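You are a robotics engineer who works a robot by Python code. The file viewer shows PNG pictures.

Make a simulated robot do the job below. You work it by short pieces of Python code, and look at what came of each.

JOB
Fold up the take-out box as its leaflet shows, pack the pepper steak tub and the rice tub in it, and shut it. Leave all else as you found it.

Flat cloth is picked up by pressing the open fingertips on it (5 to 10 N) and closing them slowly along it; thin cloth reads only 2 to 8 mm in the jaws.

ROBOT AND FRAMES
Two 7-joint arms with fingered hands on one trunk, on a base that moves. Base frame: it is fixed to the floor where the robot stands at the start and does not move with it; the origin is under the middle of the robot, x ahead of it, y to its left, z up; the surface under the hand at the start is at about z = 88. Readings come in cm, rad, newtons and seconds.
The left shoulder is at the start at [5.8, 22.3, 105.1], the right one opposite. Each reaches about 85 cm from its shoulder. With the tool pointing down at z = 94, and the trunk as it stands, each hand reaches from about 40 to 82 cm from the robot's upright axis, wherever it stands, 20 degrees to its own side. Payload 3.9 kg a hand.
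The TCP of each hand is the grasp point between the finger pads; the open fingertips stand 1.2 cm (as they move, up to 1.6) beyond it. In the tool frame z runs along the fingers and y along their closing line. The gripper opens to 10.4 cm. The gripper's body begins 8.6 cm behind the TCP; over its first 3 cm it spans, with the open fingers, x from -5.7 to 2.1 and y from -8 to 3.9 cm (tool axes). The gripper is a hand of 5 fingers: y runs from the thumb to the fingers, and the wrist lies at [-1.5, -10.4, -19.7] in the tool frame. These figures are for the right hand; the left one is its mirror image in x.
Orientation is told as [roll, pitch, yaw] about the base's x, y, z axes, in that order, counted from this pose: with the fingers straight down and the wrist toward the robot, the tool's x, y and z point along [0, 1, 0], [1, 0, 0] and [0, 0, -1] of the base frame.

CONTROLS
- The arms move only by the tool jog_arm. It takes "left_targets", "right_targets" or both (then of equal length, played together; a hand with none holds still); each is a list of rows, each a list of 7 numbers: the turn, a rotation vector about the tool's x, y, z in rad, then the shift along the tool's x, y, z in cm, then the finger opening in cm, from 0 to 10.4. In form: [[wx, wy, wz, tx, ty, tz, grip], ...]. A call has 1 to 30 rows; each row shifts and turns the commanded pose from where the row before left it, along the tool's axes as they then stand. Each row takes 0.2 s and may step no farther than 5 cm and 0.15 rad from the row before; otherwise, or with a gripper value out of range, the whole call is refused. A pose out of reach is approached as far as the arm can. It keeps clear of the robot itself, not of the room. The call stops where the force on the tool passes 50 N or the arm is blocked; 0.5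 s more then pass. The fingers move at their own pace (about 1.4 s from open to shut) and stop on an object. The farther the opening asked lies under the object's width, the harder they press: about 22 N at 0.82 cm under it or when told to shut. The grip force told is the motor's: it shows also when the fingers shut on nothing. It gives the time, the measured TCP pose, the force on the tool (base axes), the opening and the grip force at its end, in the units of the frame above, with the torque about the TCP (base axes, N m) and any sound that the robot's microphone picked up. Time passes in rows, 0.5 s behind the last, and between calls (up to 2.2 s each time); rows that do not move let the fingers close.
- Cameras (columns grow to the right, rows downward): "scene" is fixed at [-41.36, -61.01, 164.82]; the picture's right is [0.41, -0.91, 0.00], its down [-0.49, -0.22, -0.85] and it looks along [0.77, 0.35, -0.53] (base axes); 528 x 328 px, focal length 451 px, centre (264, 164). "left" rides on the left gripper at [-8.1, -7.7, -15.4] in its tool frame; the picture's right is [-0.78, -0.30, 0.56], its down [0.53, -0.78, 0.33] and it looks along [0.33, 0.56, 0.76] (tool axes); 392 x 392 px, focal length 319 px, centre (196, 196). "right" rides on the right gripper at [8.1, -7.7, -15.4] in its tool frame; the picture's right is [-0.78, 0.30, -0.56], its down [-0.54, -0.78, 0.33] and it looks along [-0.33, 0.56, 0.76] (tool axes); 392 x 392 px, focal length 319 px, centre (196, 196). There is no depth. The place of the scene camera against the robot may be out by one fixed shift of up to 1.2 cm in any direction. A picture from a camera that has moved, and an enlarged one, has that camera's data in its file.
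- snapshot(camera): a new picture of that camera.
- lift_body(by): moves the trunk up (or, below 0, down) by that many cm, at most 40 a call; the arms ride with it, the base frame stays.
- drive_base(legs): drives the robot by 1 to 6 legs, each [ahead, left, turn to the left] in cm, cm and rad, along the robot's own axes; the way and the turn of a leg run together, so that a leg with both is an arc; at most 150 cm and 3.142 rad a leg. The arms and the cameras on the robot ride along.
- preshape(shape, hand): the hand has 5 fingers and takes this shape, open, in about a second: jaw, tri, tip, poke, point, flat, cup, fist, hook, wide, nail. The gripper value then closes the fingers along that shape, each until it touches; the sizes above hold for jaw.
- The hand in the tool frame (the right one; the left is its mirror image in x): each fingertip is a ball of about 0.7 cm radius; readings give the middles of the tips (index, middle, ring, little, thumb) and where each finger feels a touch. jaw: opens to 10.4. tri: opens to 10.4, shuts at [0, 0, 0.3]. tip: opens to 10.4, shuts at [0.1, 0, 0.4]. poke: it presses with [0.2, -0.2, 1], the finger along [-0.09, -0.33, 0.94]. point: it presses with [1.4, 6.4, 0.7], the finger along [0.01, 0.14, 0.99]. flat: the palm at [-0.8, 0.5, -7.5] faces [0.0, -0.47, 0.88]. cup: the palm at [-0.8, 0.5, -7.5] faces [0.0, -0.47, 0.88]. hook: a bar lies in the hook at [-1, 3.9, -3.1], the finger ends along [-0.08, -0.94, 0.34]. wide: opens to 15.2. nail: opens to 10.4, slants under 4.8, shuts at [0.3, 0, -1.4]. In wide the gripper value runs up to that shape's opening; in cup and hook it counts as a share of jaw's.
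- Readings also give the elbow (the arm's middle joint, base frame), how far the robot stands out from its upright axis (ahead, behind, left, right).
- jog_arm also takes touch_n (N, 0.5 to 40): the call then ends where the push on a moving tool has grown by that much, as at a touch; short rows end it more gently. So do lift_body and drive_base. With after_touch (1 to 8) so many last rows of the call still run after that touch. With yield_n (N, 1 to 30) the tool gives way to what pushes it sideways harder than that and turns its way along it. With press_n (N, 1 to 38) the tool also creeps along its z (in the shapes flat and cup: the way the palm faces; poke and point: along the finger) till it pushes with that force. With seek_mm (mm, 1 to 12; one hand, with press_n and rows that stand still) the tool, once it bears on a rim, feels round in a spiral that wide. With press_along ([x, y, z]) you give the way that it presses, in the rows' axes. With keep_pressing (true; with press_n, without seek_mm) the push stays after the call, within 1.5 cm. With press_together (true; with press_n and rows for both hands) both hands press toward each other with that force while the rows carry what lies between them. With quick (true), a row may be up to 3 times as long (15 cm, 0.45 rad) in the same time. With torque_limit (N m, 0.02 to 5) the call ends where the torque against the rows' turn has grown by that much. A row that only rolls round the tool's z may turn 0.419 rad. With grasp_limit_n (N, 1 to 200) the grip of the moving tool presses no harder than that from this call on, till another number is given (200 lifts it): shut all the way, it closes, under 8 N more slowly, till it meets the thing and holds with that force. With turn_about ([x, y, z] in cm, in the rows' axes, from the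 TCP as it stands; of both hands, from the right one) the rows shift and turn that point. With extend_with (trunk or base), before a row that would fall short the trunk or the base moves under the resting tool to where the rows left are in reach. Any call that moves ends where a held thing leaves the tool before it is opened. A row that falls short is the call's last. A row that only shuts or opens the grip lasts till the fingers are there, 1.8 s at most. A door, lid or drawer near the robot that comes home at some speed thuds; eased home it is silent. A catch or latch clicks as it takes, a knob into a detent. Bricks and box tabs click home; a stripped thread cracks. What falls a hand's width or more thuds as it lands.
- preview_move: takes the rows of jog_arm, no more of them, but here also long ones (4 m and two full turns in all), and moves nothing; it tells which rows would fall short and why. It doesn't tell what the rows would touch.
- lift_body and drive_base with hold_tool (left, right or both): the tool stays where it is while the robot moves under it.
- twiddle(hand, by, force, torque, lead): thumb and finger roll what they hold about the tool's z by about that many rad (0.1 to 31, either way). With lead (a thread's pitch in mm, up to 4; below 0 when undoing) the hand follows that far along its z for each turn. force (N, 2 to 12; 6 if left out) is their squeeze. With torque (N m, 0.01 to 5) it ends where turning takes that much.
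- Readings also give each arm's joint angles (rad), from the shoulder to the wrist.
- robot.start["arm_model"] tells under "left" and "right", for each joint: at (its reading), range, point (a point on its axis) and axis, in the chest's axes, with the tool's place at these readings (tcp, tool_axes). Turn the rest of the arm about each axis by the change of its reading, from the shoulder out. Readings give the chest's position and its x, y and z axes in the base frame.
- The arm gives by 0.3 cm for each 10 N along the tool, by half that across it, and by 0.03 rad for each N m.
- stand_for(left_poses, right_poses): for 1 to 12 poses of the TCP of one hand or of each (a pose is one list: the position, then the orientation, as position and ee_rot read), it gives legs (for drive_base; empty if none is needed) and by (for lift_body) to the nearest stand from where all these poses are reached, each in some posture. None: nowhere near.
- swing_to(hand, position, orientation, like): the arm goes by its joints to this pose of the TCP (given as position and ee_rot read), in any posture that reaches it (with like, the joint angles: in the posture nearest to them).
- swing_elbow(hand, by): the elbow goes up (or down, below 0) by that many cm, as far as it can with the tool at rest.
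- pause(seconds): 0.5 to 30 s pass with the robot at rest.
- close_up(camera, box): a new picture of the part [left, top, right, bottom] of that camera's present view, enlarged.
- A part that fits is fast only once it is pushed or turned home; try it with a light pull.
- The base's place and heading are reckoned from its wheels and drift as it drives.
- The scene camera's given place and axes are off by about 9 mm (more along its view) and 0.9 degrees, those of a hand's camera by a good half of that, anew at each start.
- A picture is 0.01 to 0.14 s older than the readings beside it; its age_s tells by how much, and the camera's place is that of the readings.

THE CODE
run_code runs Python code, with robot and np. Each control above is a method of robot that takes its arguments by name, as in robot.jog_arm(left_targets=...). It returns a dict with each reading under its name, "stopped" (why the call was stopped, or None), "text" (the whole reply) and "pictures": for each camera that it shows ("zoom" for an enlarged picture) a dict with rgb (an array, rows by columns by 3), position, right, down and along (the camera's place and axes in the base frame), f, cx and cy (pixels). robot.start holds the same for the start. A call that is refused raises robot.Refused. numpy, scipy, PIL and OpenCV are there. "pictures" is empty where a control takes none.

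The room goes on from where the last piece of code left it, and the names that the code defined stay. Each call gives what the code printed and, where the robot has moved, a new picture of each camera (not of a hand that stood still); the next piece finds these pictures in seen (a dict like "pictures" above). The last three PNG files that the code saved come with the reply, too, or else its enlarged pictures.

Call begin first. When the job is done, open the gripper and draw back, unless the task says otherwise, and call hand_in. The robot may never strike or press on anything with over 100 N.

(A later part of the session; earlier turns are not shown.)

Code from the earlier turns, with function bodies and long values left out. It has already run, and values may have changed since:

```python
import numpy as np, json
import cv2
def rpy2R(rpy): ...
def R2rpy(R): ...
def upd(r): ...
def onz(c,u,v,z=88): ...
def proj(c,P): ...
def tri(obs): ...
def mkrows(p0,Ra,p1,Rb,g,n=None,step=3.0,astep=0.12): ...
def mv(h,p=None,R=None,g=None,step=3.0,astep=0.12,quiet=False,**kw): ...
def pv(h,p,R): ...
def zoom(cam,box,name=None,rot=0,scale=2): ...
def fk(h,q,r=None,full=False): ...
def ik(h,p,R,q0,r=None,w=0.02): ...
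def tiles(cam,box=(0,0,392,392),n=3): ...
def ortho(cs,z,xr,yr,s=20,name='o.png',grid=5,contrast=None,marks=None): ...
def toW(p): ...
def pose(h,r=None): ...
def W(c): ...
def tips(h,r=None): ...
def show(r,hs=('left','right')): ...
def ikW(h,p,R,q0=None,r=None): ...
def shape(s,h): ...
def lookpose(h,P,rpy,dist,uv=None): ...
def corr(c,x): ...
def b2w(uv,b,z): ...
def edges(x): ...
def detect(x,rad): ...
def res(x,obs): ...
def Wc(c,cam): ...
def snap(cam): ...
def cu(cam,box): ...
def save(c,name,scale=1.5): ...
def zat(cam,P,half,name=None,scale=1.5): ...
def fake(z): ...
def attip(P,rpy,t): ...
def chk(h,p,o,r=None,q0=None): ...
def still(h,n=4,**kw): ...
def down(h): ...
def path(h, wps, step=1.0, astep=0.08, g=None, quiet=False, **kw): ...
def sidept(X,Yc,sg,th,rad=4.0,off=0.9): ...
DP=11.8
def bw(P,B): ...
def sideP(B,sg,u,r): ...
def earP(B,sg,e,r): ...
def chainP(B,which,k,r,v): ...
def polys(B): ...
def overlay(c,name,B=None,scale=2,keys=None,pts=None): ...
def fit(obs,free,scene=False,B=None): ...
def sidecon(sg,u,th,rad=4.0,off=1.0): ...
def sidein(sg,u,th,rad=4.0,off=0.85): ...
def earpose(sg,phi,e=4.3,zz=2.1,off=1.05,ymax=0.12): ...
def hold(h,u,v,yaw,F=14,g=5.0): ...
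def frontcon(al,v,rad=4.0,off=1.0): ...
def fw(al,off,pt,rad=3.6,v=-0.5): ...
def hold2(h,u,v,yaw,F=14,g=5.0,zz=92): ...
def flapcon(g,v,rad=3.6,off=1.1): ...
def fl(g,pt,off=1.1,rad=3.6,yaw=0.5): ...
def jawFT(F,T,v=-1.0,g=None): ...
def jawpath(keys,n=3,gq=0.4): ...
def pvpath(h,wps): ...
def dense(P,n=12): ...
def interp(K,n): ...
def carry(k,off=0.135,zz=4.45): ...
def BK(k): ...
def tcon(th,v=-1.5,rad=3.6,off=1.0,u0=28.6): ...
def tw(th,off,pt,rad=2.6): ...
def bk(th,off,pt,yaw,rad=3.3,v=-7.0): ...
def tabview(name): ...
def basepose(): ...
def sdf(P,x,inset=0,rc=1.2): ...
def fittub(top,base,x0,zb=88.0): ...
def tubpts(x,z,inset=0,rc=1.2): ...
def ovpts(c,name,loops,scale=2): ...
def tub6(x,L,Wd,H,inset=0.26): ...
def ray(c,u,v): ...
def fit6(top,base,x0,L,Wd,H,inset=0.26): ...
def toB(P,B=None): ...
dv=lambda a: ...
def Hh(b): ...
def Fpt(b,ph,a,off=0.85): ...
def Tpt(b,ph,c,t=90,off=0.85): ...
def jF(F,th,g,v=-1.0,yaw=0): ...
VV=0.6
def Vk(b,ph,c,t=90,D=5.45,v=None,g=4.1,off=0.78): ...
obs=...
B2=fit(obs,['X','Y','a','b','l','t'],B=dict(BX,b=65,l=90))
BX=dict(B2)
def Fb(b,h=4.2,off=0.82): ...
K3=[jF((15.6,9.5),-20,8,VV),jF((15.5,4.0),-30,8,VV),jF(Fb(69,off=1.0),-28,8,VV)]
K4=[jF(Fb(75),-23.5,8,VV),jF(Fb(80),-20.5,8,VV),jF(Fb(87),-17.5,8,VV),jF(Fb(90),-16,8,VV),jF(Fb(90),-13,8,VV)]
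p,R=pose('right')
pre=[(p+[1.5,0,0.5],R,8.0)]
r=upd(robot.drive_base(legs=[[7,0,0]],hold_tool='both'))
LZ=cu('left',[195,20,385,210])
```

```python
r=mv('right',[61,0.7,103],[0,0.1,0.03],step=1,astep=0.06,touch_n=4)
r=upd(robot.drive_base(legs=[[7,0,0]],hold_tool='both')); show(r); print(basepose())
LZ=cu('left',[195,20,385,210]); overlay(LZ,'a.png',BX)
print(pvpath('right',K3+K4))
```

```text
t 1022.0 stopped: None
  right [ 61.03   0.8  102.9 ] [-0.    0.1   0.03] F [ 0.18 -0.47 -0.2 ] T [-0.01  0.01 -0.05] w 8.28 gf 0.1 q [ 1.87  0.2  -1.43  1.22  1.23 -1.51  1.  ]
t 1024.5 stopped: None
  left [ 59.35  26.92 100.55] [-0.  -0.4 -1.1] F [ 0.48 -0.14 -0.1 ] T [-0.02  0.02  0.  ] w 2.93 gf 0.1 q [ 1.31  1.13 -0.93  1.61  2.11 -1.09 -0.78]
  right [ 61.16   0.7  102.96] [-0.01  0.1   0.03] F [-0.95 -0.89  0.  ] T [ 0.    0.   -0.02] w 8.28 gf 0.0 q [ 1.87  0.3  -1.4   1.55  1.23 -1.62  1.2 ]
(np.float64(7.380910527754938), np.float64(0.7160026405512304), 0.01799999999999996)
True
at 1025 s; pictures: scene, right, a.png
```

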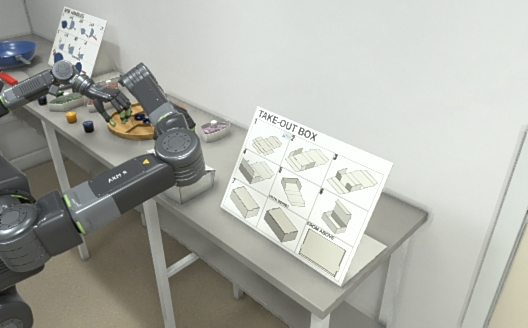

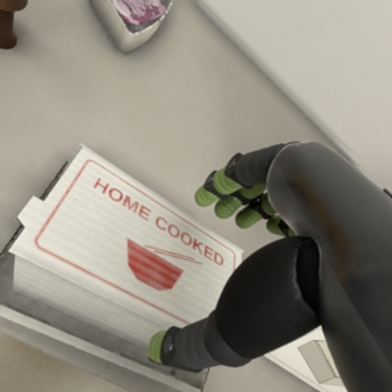

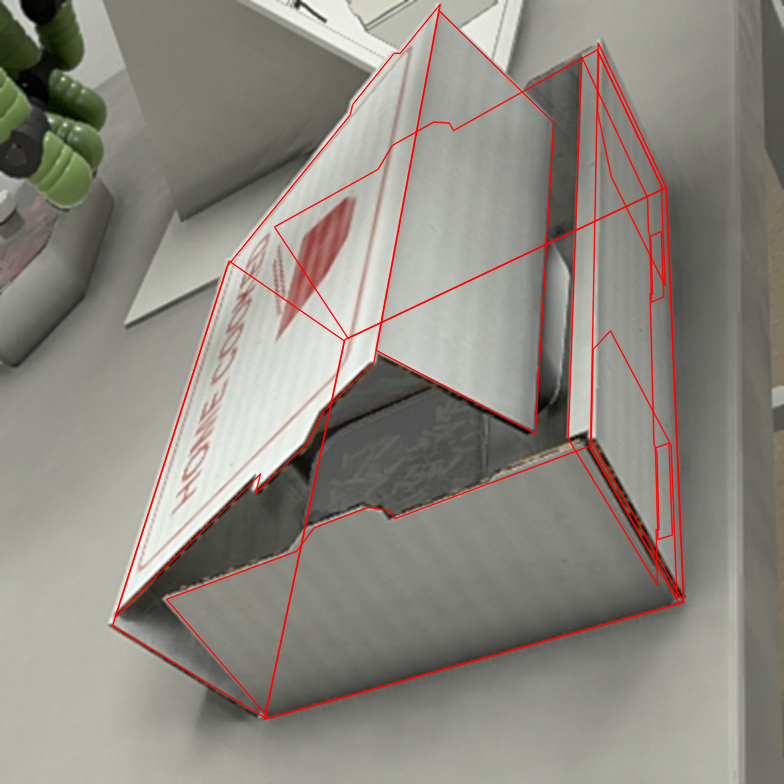

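```python
r=path('right',K3,step=0.7,astep=0.05,touch_n=3); print(toB(tips('right')))
if not r['stopped']:
    r=path('right',K4[:2],step=0.2,astep=0.02,touch_n=4); print(toB(tips('right')))
LZ=cu('left',[195,20,385,210]); overlay(LZ,'a.png',dict(BX,b=80,l=93))
```

```text
t 1029.8 stopped: None
  right [64.46  0.8  94.24] [0.01 0.49 0.03] F [-0.2  -0.61 -0.5 ] T [ 0.01 -0.02  0.01] w 8.28 gf 0.0 q [ 1.74  0.13 -1.43  1.03  1.42 -1.62  0.88]
[[14.15  1.    3.65]
 [14.24 -0.65  3.63]
 [14.37 -2.25  3.86]
 [15.07 -3.84  5.15]
 [ 5.84  0.45  8.05]]
t 1031.8 stopped: None
  right [63.17  0.94 93.98] [-0.01  0.36  0.03] F [ 0.56  0.21 -0.2 ] T [-0.01 -0.03  0.  ] w 8.02 gf 0.0 q [ 1.73  0.21 -1.44  1.27  1.33 -1.57  1.03]
[[13.21  1.26  3.85]
 [13.24 -0.49  3.91]
 [13.35 -2.08  4.18]
 [14.1  -3.64  5.57]
 [ 4.34  0.64  7.2 ]]
at 1032 s; pictures: scene, right, a.png
```

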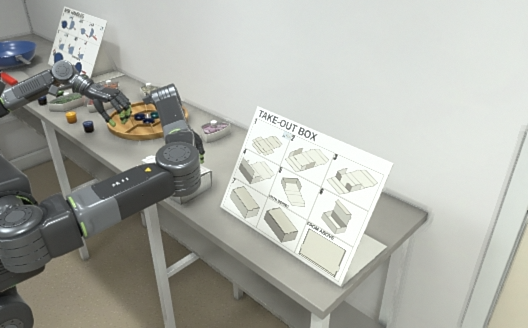

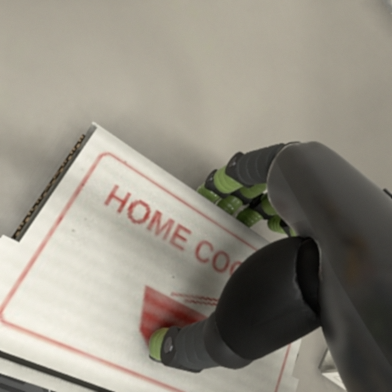

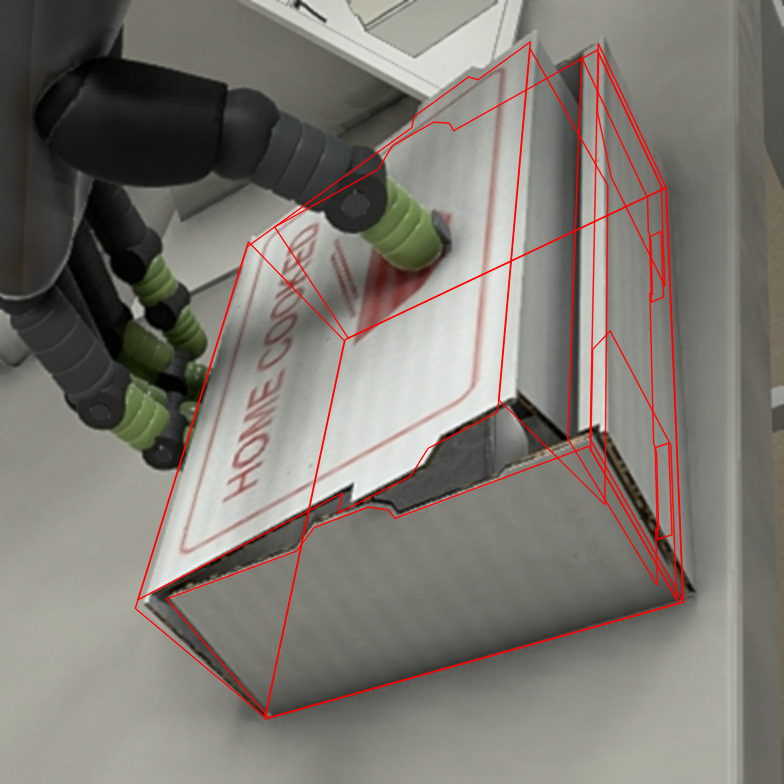

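```python
save(LZ,'z.png',2)
obs=[(LZ,(-0.05,-9.8,5.55),(603,38),2),(LZ,(-0.05,9.8,-0.05),(696,594),2),(LZ,(-0.05,9.8,5.55),(606,432),2),(LZ,(11.8,9.8,-0.05),(273,713),2),(LZ,(11.65,9.75,5.4),(174,592),2),
(LZ,lambda B:chainP(B,'b',0,5.5,9.65),(144,602),2),(LZ,lambda B:chainP(B,'b',1,11.3,9.3),(514,400),2),(LZ,lambda B:chainP(B,'b',1,11.3,-9.3),(537,30),2)]
B2=fit(obs,['X','Y','a','b','l'],B=dict(BX,b=80,l=93))
def stopk(yaw,pitch,u=-0.85,v=1.5,z=3.2):
    o=[0,pitch,yaw]; return attip(bw([u,v,z],B2)[0],o,[1.1,5.9,0.4]),o
for yaw,pit in [(-0.3,-0.5),(-0.5,-0.5),(-0.7,-0.5),(-0.9,-0.5)]:
    k=stopk(yaw,pit); print(yaw,pit,k[0],pvpath('left',[([50,20,99],[0,-0.45,-0.9]),(k[0]+[-3,0,1],k[1]),k]))
```

```text
{'X': 54.033, 'Y': -0.195, 'a': 0.036, 'b': 81.289, 'l': 91.427} res cm [ 0.01 -0.1   0.02  0.04 -0.07 -0.08 -0.01  0.1   0.01  0.04  0.06 -0.04 -0.05 -0.05  0.01  0.07]
left hand would fall short: row 6, 7, 8, 9, 10, 11, 12 (row 6: joint 4 at its end (1 is at the shoulder); short by 1.6 cm and 0.052 rad; another posture of the arm reaches the last pose; with extend_with the robot looks for a place from which the rows are in reach)
-0.3 -0.5 [47.67  1.81 88.82] False
left hand would fall short: row 7, 8, 9, 10 (row 7: joint 4 at its end (1 is at the shoulder); short by 4.1 cm and 0.087 rad; another posture of the arm reaches the last pose; with extend_with the robot looks for a place from which the rows are in reach)
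-0.5 -0.5 [47.89  2.88 88.82] False
-0.7 -0.5 [48.31  3.89 88.82] True
-0.9 -0.5 [48.93  4.8  88.82] True
at 1032 s; pictures: scene, z.png
```

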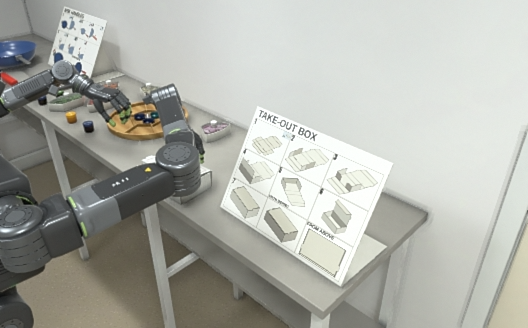

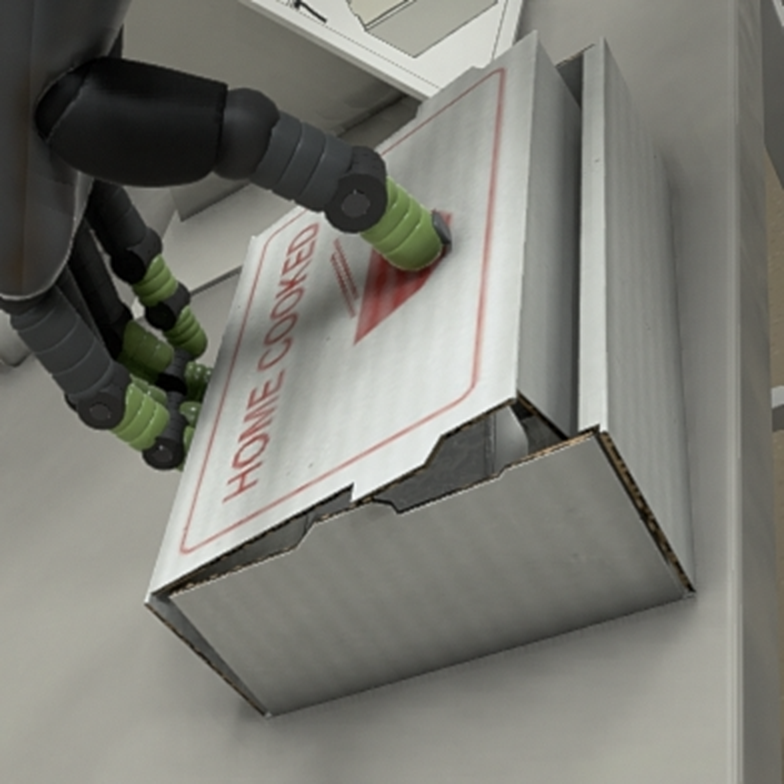

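```python
BX=dict(B2)
TP=np.array([[-0.6,5.9,0.3],[1.1,5.9,0.4],[2.8,6,0],[4.3,5.7,-1.9],[0,-6,0.2]])
def stopk(o,u=-0.85,v=1.0,z=3.6):
    R=rpy2R(o); p=attip(bw([u,v,z],BX)[0],o,TP[1]); tb=toB(p+TP@R.T); p=p+[u-tb[:4,0].max(),0,0]
    return p,o,toB(p+TP@R.T)
for o in [[-0.4,-0.5,-0.3],[-0.3,-0.5,-0.45],[-0.4,-0.4,-0.3],[-0.5,-0.5,-0.2]]:
    k=stopk(o); print(o,k[0],pvpath('left',[([50,20,99],[0,-0.45,-0.9]),(k[0]+[-2,2,2],k[1]),k[:2]])); print(k[2])
```

```text
left hand would fall short: row 7, 8 (row 7: joint 4 at its end (1 is at the shoulder); short by 1.2 cm and 0.035 rad; another posture of the arm reaches the last pose; with extend_with the robot looks for a place from which the rows are in reach)
[-0.4, -0.5, -0.3] [46.8   1.6  89.57] False
[[ -2.48  -0.29   4.26]
 [ -1.63   1.03   3.6 ]
 [ -0.85   2.58   3.39]
 [ -0.93   4.85   4.27]
 [-12.08   3.68  -1.57]]
left hand would fall short: row 8 (row 8: joint 4 at its end (1 is at the shoulder); short by 4.0 cm and 0.087 rad; another posture of the arm reaches the last pose; with extend_with the robot looks for a place from which the rows are in reach)
[-0.3, -0.5, -0.45] [46.72  2.33 89.49] False
[[ -2.91  -0.24   4.12]
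 [ -1.91   1.04   3.6 ]
 [ -0.97   2.51   3.54]
 [ -0.85   4.7    4.6 ]
 [-11.83   5.15  -1.65]]
left hand would fall short: row 7, 8 (row 7: joint 4 at its end (1 is at the shoulder); short by 0.6 cm and 0.017 rad; another posture of the arm reaches the last pose; with extend_with the robot looks for a place from which the rows are in reach)
[-0.4, -0.4, -0.3] [46.63  1.65 90.14] False
[[ -2.4   -0.32   4.29]
 [ -1.62   1.03   3.6 ]
 [ -0.86   2.59   3.37]
 [ -0.85   4.83   4.33]
 [-12.5    3.83  -0.47]]
left hand would fall short: row 7, 8, 9 (row 7: joint 4 at its end (1 is at the shoulder); short by 1.9 cm and 0.052 rad; another posture of the arm reaches the last pose; with extend_with the robot looks for a place from which the rows are in reach)
[-0.5, -0.5, -0.2] [46.81  1.13 89.64] False
[[ -2.3   -0.28   4.39]
 [ -1.54   1.02   3.6 ]
 [ -0.85   2.59   3.24]
 [ -1.03   4.92   3.93]
 [-12.23   2.7   -1.49]]
at 1032 s; pictures: scene
```

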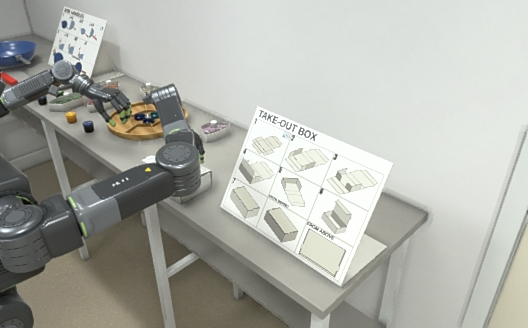

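```python
o=[-0.4,-0.4,-0.3]
k=stopk(o,v=-1.0); print(k)
wps=[([51,19,100],[-0.15,-0.4,-0.8],10.4),(k[0]+[-1.2,5,8],[-0.4,-0.4,-0.4]),(k[0]+[-1.0,0,5],o),(k[0]+[-0.8,0,0],o)]
ok=pvpath('left',wps+[k[:2]]); print(ok)
if ok:
    r=path('left',wps,step=1.2,astep=0.06,touch_n=3); print(toB(tips('left')))
    overlay(snap('left'),'a.png',BX)
```

```text
(array([46.71, -0.35, 90.14]), [-0.4, -0.4, -0.3], array([[ -2.4 ,  -2.32,   4.29],
       [ -1.62,  -0.97,   3.6 ],
       [ -0.86,   0.59,   3.37],
       [ -0.85,   2.83,   4.33],
       [-12.5 ,   1.83,  -0.47]]))
True
t 1048.5 stopped: None
  left [46.11 -0.56 90.17] [-0.4 -0.4 -0.3] F [ 0.76 -0.03  0.5 ] T [-0.    0.04  0.05] w 10.38 gf 0.0 q [ 1.03  0.67 -1.27  2.44  0.24 -1.2   1.42]
[[ -3.02  -2.55   4.31]
 [ -2.22  -1.19   3.66]
 [ -1.48   0.34   3.44]
 [ -1.41   2.64   4.38]
 [-13.03   1.65  -0.34]]
at 1048 s; pictures: scene, left, a.png
```

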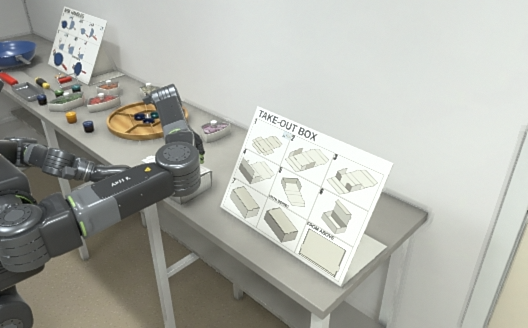

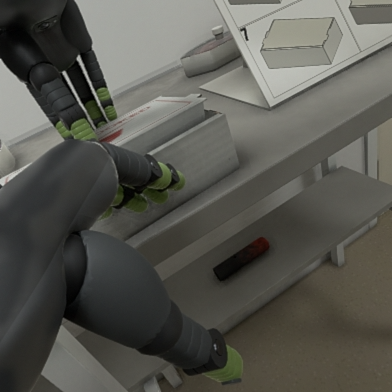

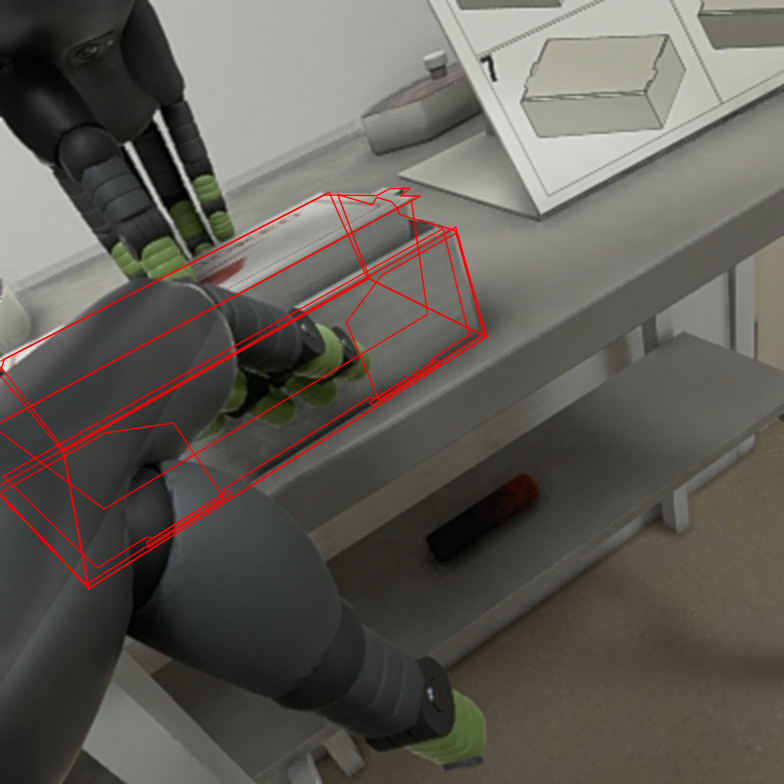

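```python
p,R=pose('left')
r=mv('left',p+[0.55,0.02,0],R,step=0.15,touch_n=3); print(toB(tips('left')))
K4=[jF(Fb(85),-18.5,8,VV),jF(Fb(90),-16.5,8,VV)]
r=path('right',K4,step=0.15,astep=0.015,touch_n=4); 
r=upd(robot.pause(seconds=1)); show(r); print(toB(tips('right')))
z=zat('left',bw([5,-9,5.5],BX)[0],35,'z.png',2)
```

```text
t 1049.7 stopped: None
  left [46.71 -0.5  90.19] [-0.4 -0.4 -0.3] F [ 0.39 -0.18 -0.4 ] T [ 0.    0.02 -0.01] w 10.38 gf 0.1 q [ 1.04  0.67 -1.26  2.43  0.26 -1.19  1.41]
[[ -2.42  -2.51   4.33]
 [ -1.62  -1.14   3.68]
 [ -0.88   0.38   3.46]
 [ -0.81   2.68   4.4 ]
 [-12.43   1.69  -0.32]]
t 1051.6 stopped: None
  right [62.12  0.8  94.05] [-0.    0.29  0.04] F [ 0.78 -0.67 -0.4 ] T [ 0.01 -0.03 -0.02] w 8.0 gf 0.0 q [ 1.72  0.26 -1.45  1.4   1.27 -1.54  1.1 ]
  >> right_touch: [[0.56, 4.13, 0.64], [-1.14, 4.08, 0.66], -, -, -]
t 1052.6 stopped: None
  left [46.68 -0.52 90.18] [-0.4 -0.4 -0.3] F [-0.71  0.48  0.  ] T [0.   0.   0.05] w 10.38 gf 0.0 q [ 1.04  0.67 -1.26  2.43  0.25 -1.19  1.41]
  right [62.15  0.83 94.05] [-0.    0.29  0.04] F [ 0.28  0.11 -0.2 ] T [-0.01 -0.04 -0.03] w 8.12 gf 0.1 q [ 1.72  0.26 -1.45  1.4   1.27 -1.54  1.1 ]
  >> left_mean force: [-0.22, 0.61, 0.23]
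  >> left_touch: [-, -, -, [4.68, 6.27, -1.57], -]
  >> right_mean force: [0.86, -0.27, 0.26]
  >> right_touch: [[0.61, 4.06, 0.59], [-1.09, 4.08, 0.6], -, -, -]
[[12.6   1.33  4.1 ]
 [12.48 -0.37  4.3 ]
 [12.64 -1.98  4.55]
 [13.29 -3.54  5.99]
 [ 3.43  0.7   6.93]]
at 1053 s; pictures: scene, right, left, z.png
```

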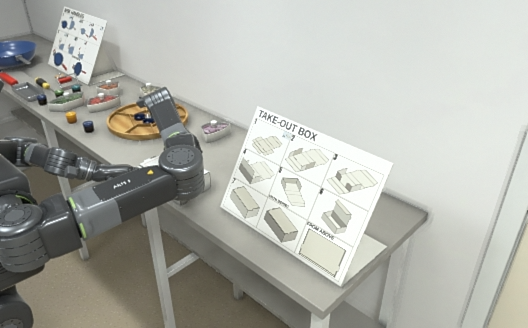

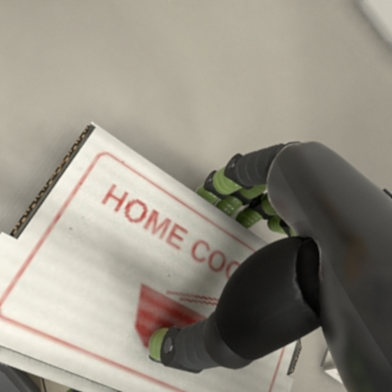

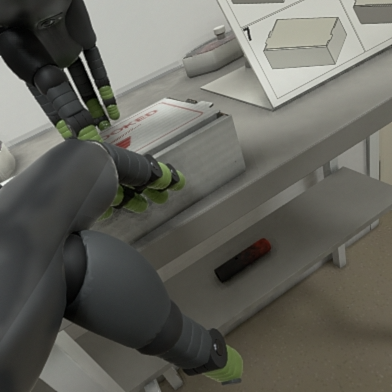

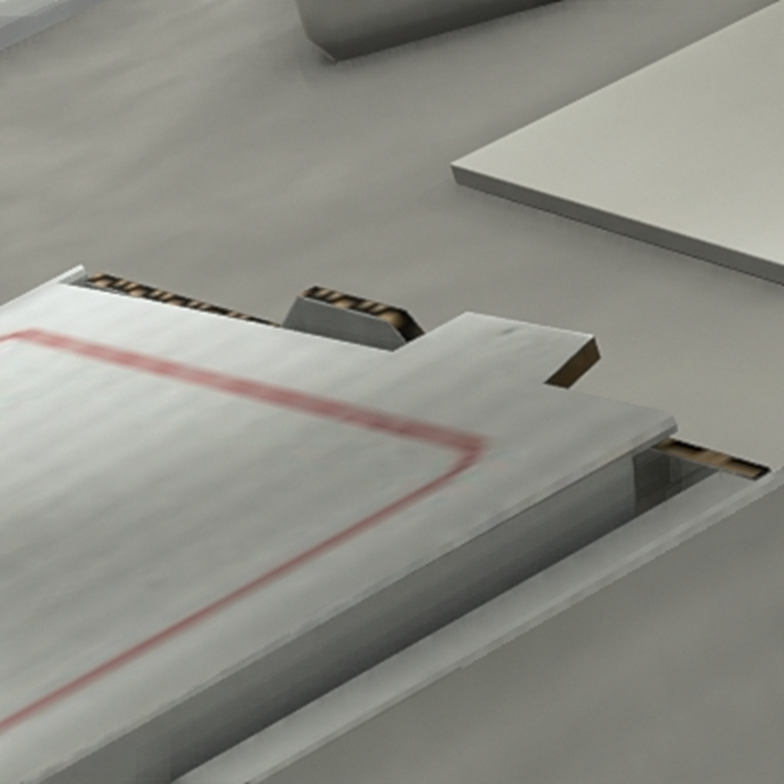

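```python
F=Fb(90)-[0.08,0]
r=path('right',[jF(F,-14.5,8,VV),jF(F,-12.3,8,VV)],step=0.1,astep=0.006,touch_n=4); 
r=upd(robot.pause(seconds=1)); show(r); print(toB(tips('right')))
z=zat('left',bw([5,-9,5.5],BX)[0],35,'z.png',2)
z=cu('right',[0,110,160,270]); save(z,'z2.png',2)
```

```text
t 1055.9 stopped: None
  right [62.17  0.72 93.57] [-0.    0.22  0.04] F [ 0.11 -0.28  0.1 ] T [0.   0.02 0.  ] w 8.0 gf 0.1 q [ 1.71  0.29 -1.47  1.48  1.21 -1.52  1.16]
  >> right_touch: [-, -, -, -, [-0.08, -4.59, 0.99]]
t 1056.9 stopped: None
  left [46.68 -0.52 90.19] [-0.4 -0.4 -0.3] F [ 0.77 -1.2  -0.4 ] T [ 0.    0.   -0.02] w 10.38 gf 0.0 q [ 1.04  0.67 -1.26  2.43  0.26 -1.19  1.41]
  right [62.16  0.72 93.58] [-0.    0.22  0.04] F [0.21 0.29 0.  ] T [ 0.03 -0.01 -0.02] w 8.0 gf 0.1 q [ 1.71  0.29 -1.47  1.48  1.21 -1.52  1.16]
  >> left_mean force: [-0.34, -0.29, 0.07]
  >> right_mean force: [0.33, -0.33, 0.48]
[[12.7   1.37  4.04]
 [12.58 -0.46  4.1 ]
 [12.72 -2.07  4.36]
 [13.29 -3.63  5.84]
 [ 3.38  0.59  6.17]]
at 1057 s; pictures: scene, right, z.png, z2.png
```

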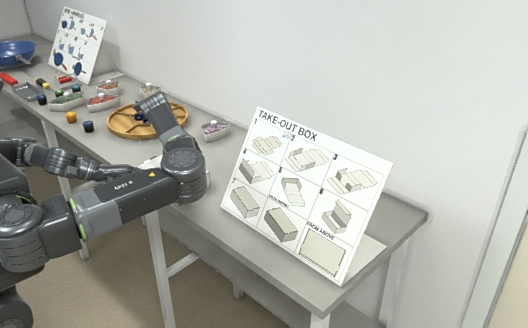

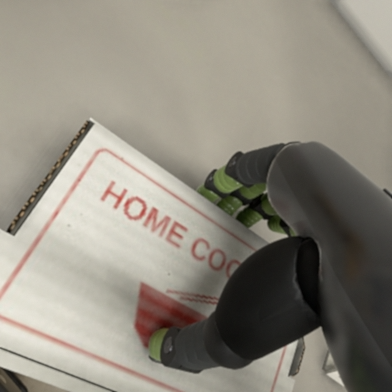

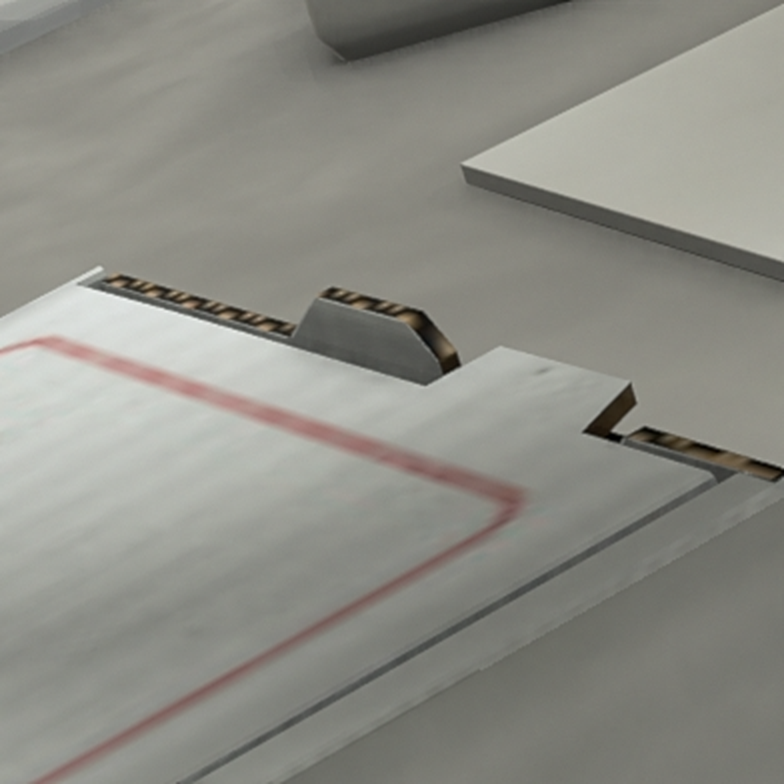

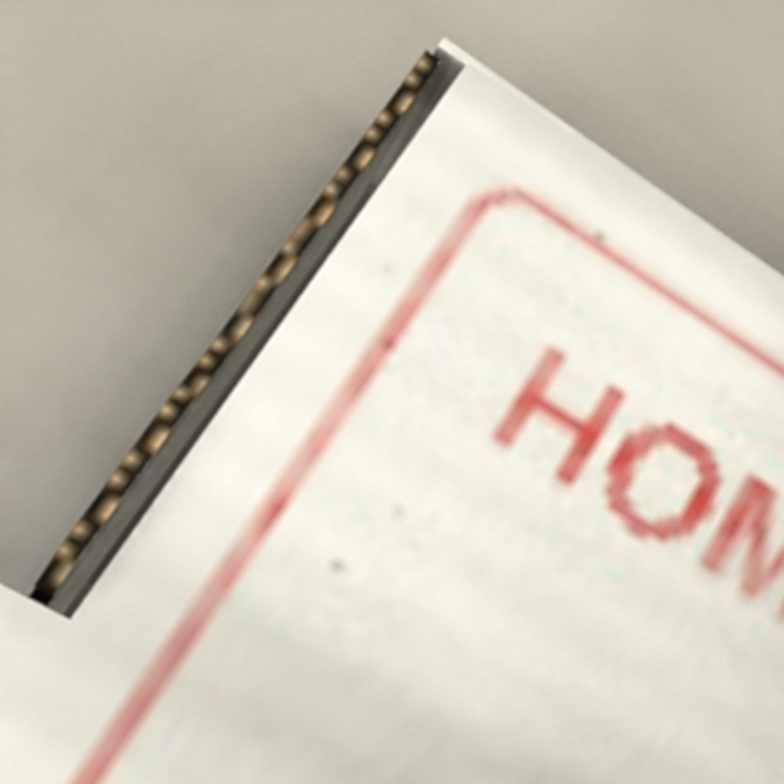

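```python
p,R=pose('right')
r=mv('right',p+[0,0,-0.3],R,step=0.05,touch_n=2.5)
r=upd(robot.pause(seconds=20)); show(r); print(toB(tips('right')))
z=zat('left',bw([5,-9,5.5],BX)[0],35,'z.png',2)
```

```text
t 1058.7 stopped: stopped in row 6 (right hand): the force on the tool changed by as much as was asked; the commanded pose now lies on the row's line, as far along as the tool got
  right [62.1   0.58 93.5 ] [-0.    0.23  0.04] F [0.56 0.21 1.8 ] T [-0.01  0.09  0.02] w 8.0 gf 0.1 q [ 1.71  0.29 -1.46  1.47  1.21 -1.52  1.15]
  >> right_touch: [-, -, -, -, [0.05, -4.64, 0.93]]
t 1078.7 stopped: None
  left [46.68 -0.52 90.18] [-0.4 -0.4 -0.3] F [0.28 0.11 0.4 ] T [0.01 0.   0.  ] w 10.38 gf 0.2 q [ 1.04  0.67 -1.26  2.43  0.26 -1.19  1.41]
  right [62.    0.57 93.47] [-0.    0.23  0.04] F [1.28 0.59 3.2 ] T [-0.02  0.11  0.  ] w 8.33 gf 0.1 q [ 1.71  0.29 -1.46  1.47  1.21 -1.52  1.15]
  >> left_mean force: [-0.01, 0.04, -0.01]
  >> right_mean force: [0.36, 0.06, 1.97]
  >> right_touch: [-, -, -, -, [-0.02, -4.6, 1.0]]
[[12.39  1.12  3.89]
 [12.42 -0.62  3.99]
 [12.56 -2.23  4.25]
 [13.13 -3.78  5.72]
 [ 3.23  0.47  6.01]]
at 1079 s; pictures: scene, right, z.png
```

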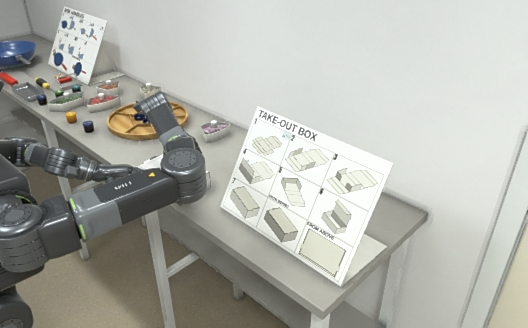

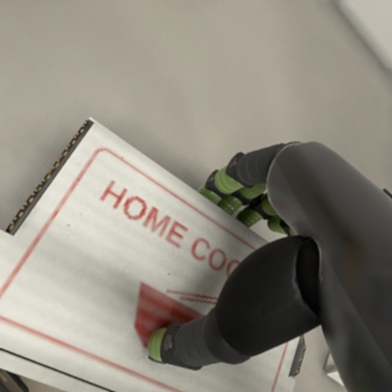

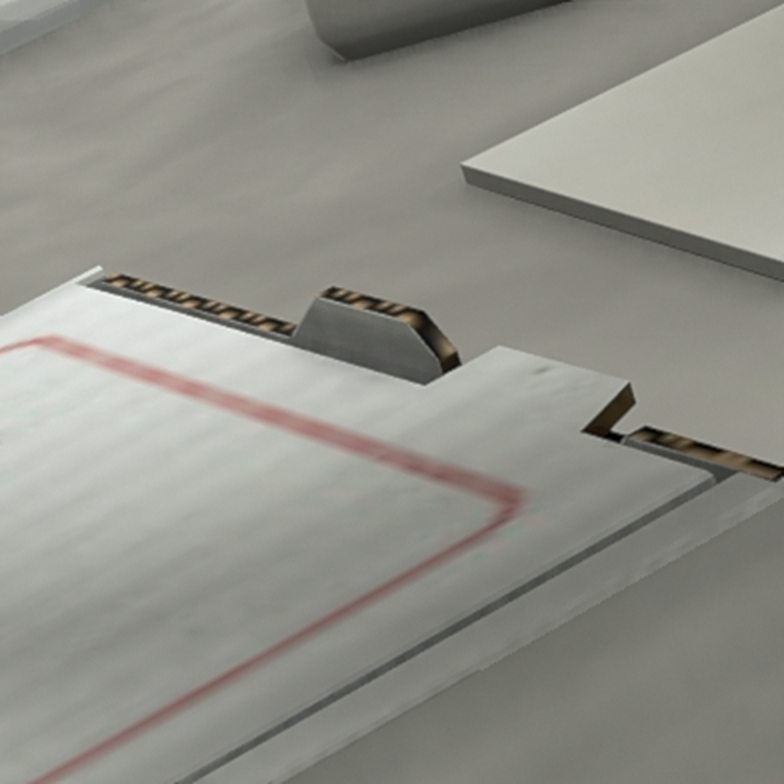

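```python
p,R=pose('right')
r=path('right',[(p+[0.35,0,0.08],R),(p+[0.9,0,0.5],R),(p+[1.3,0,3.5],R),(p+[0,-1,8],[0,0.1,0.04])],step=0.25,touch_n=5)
z=zat('left',bw([5,-9,5.5],BX)[0],35,'z.png',2)
p,R=pose('left')
r=path('left',[(p+[-0.8,0,0],R),(p+[-1,0,5],R),(p+[-0.5,6,9],[-0.3,-0.4,-0.5])],step=1,touch_n=4)
```

```text
t 1087.8 stopped: None
  right [ 62.08  -0.42 101.32] [0.   0.1  0.04] F [-0.75 -0.28  0.1 ] T [0.03 0.   0.03] w 7.96 gf 0.0 q [ 1.84  0.33 -1.41  1.56  1.21 -1.58  1.18]
t 1093.6 stopped: None
  left [46.06  5.55 99.3 ] [-0.3 -0.4 -0.5] F [-0.16  0.15 -0.1 ] T [-0.03 -0.   -0.02] w 10.38 gf 0.1 q [ 1.29  0.93 -1.06  2.49  0.85 -1.05  1.13]
at 1094 s; pictures: scene, right, left, z.png
```

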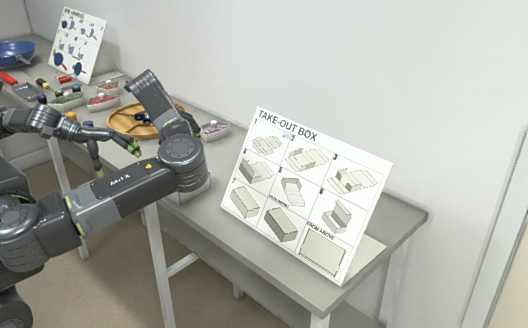

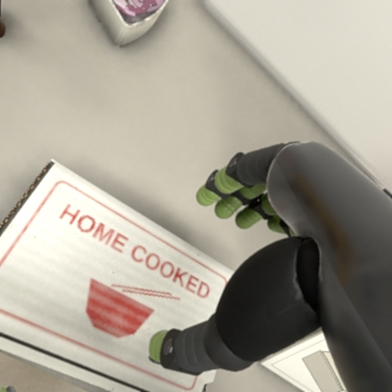

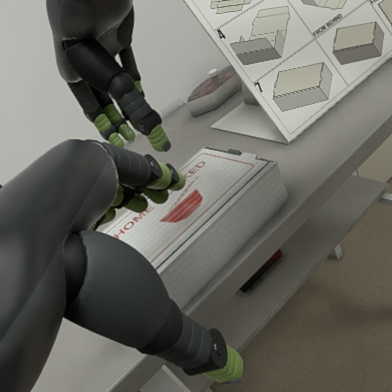

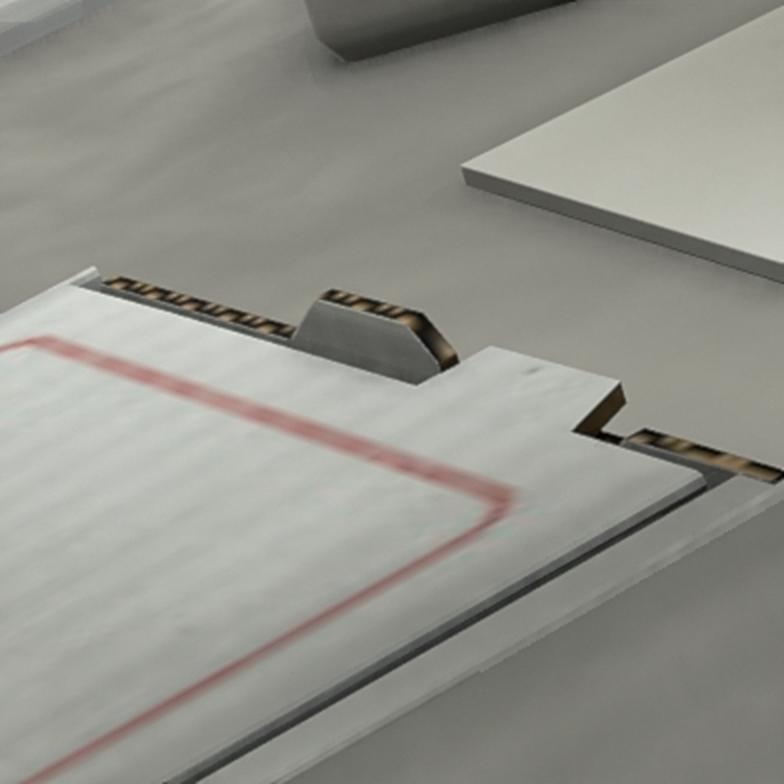

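```python
r=path('right',[([57,-10,106],[0,0,0.4]),([53,-17,105],[0,-0.1,0.8])],step=2,touch_n=5,quiet=True)
r=path('left',[([52,18,101],[-0.1,-0.4,-0.85]),([58,24,98],[0,-0.4,-1.1])],step=1.5,touch_n=5)
LZ0=zat('left',bw([6,0,3],BX)[0],85)
r=upd(robot.pause(seconds=30)); show(r,())
LZ=zat('left',bw([6,0,3],BX)[0],85,'z.png',2)
RZ=zat('right',bw([6,0,3],BX)[0],100,'z2.png',2)
print(np.abs(LZ['rgb'].astype(int)-LZ0['rgb']).mean())
```

```text
t 1111.8 stopped: None
  left [57.83 23.93 98.02] [-0.  -0.4 -1.1] F [-0.01  0.32  0.1 ] T [ 0.02 -0.    0.  ] w 10.38 gf 0.0 q [ 1.26  1.15 -0.96  1.73  2.07 -0.96 -0.73]
t 1141.8 stopped: None
  >> left_mean force: [-0.05, 0.01, 0.0]
  >> right_mean force: [-0.01, -0.02, -0.03]
4.978296803415244
at 1142 s; pictures: scene, right, left, z.png, z2.png
```

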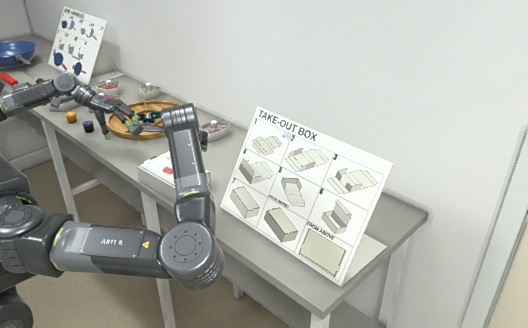

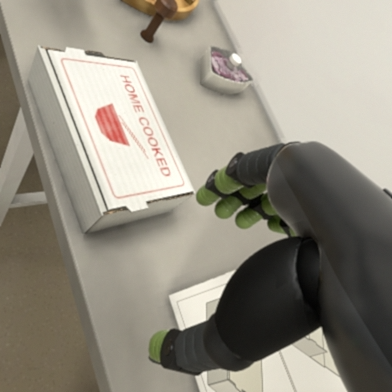

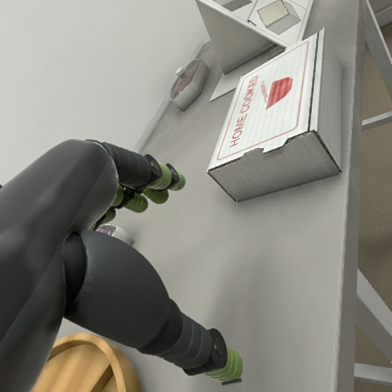

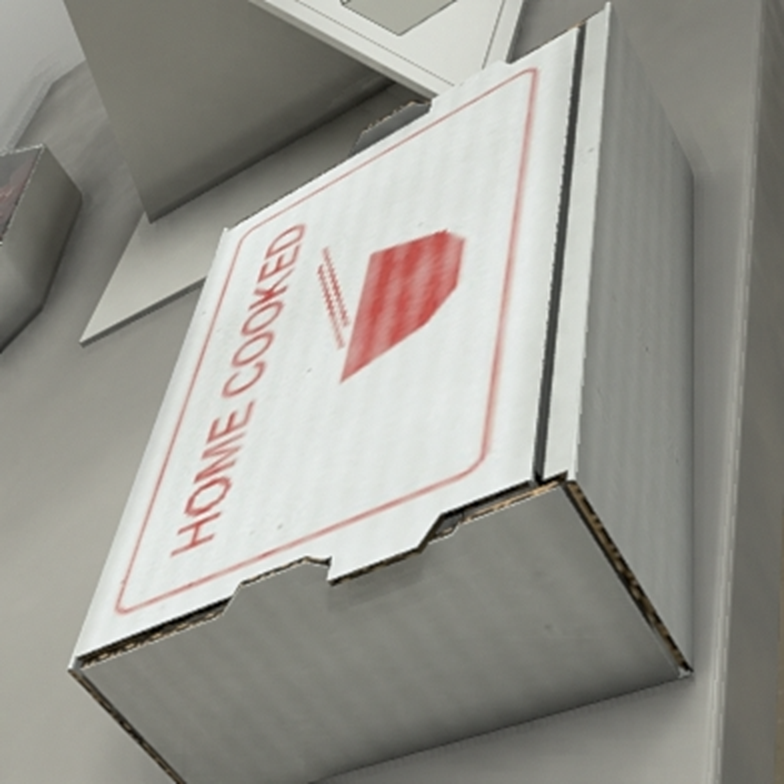

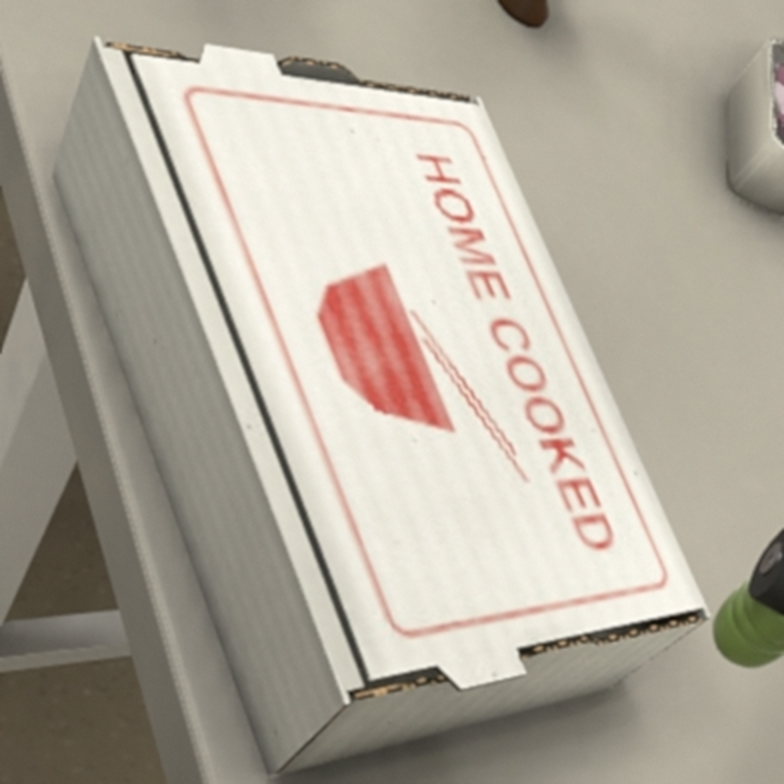

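```python
obs=[(LZ,(-0.05,-9.8,5.55),(610,4),2),(LZ,(-0.05,9.8,-0.05),(693,675),2),(LZ,(-0.05,9.8,5.55),(575,481),2),(LZ,(11.65,9.75,5.4),(78,668),2),
(LZ,lambda B:chainP(B,'b',0,5.55,9.65),(68,668),2),(LZ,lambda B:chainP(B,'b',1,11.3,9.3)+[0,0,0.08],(535,481),2),(LZ,lambda B:chainP(B,'b',1,11.3,-9.3)+[0,0,0.08],(579,28),2),
(RZ,(-0.05,-9.8,5.55),(347,702),2),(RZ,(-0.05,9.8,5.55),(96,37),2),(RZ,lambda B:chainP(B,'b',0,5.55,-9.65),(710,616),2),(RZ,lambda B:chainP(B,'b',1,11.3,-9.3)+[0,0,0.08],(367,678),2),(RZ,lambda B:chainP(B,'b',1,11.3,9.3)+[0,0,0.08],(132,54),2)]
B2=fit(obs,['X','Y','a','b','l'],B=dict(BX,b=90,l=90))
a=cv2.cvtColor(LZ0['rgb'],cv2.COLOR_RGB2GRAY).astype(np.float32); b=cv2.cvtColor(LZ['rgb'],cv2.COLOR_RGB2GRAY).astype(np.float32)
print('shift lid',cv2.phaseCorrelate(a[100:260,130:260],b[100:260,130:260]),'shift leaflet',cv2.phaseCorrelate(a[0:110,30:200],b[0:110,30:200]))
r=mv('right',[48,-20,114],[0,-0.1,0.6],step=2,quiet=True)
r=mv('left',[52,26,112],[0,-0.2,-0.8],step=2,quiet=True)
z=cu('scene',[215,170,375,290]); save(z,'z.png',2)
```

```text
{'X': 53.827, 'Y': -0.176, 'a': 0.037, 'b': 87.574, 'l': 93.199} res cm [-0.09 -0.07 -0.02 -0.   -0.14 -0.08  0.16 -0.05  0.04 -0.1  -0.07 -0.02 -0.01  0.09 -0.    0.01 -0.01 -0.22 -0.03  0.01  0.01  0.02 -0.04 -0.05]
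shift lid ((1.2731749986077148, 0.44638986753029997), 0.9715460996274595) shift leaflet ((0.16700468916882016, 0.2299335015673023), 1.0034879195248638)
at 1146 s; pictures: scene, right, left, z.png
```

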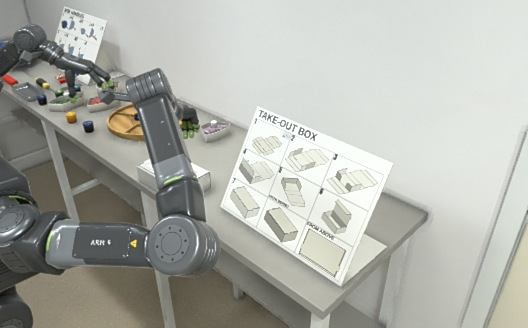

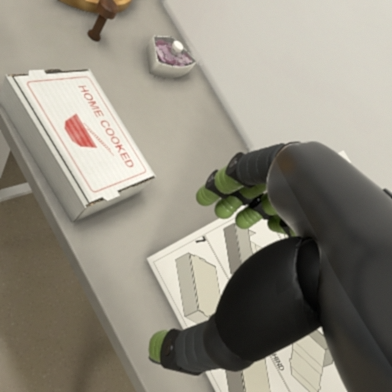

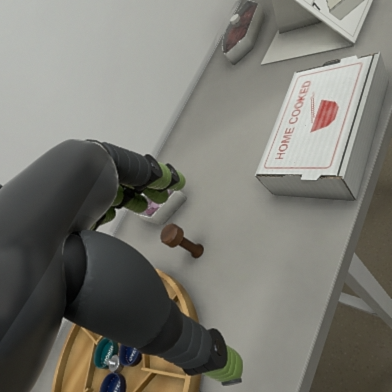

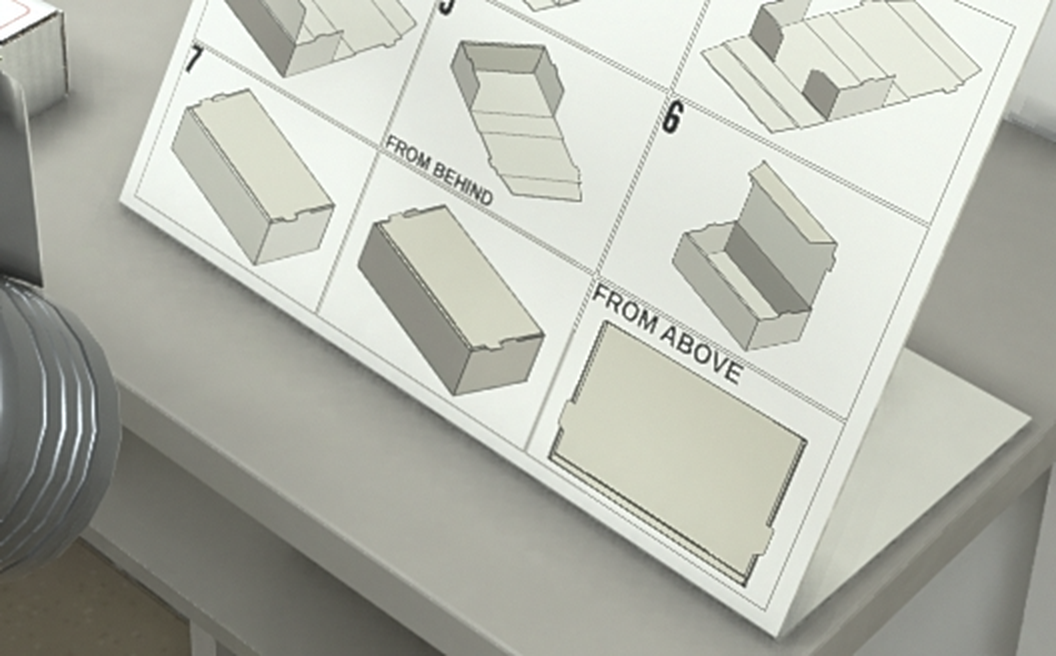

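```python
r=upd(robot.pause(seconds=2))
Z0=zat('left',bw([5,6,4],BX)[0],45)
for i in range(2): r=upd(robot.pause(seconds=30))
Z1=zat('left',bw([5,6,4],BX)[0],45,'z.png',2)
a=cv2.cvtColor(Z0['rgb'],cv2.COLOR_RGB2GRAY).astype(np.float32); b=cv2.cvtColor(Z1['rgb'],cv2.COLOR_RGB2GRAY).astype(np.float32)
print(cv2.phaseCorrelate(a[40:240,100:300],b[40:240,100:300]), np.abs(a-b).mean())
r=upd(robot.drive_base(legs=[[-14,0,0]])); show(r)
s0=robot.start['pictures']['scene']['rgb']; s1=robot.snapshot(camera='scene')['pictures']['scene']['rgb']
save(np.vstack([s0,s1]),'cmp.png',2)
```

```text
((0.04366909963478349, -0.07131053345584348), 1.0063532284736634) 18.807203
t 1209.6 stopped: None
  left [ 37.8   25.72 111.88] [ 0.01 -0.21 -0.8 ] F [0.34 0.23 0.4 ] T [-0.02  0.02  0.  ] w 10.38 gf 0.0 q [ 1.68  1.19 -0.93  1.9   1.83 -1.33 -0.03]
  right [ 33.64 -20.27 114.13] [-0.01 -0.1   0.6 ] F [ 0.82  0.09 -0.5 ] T [ 0.    0.   -0.02] w 7.96 gf 0.1 q [ 1.94  1.12 -1.04  2.07  1.74 -1.5   0.46]
at 1210 s; pictures: scene, right, left, z.png, cmp.png
```

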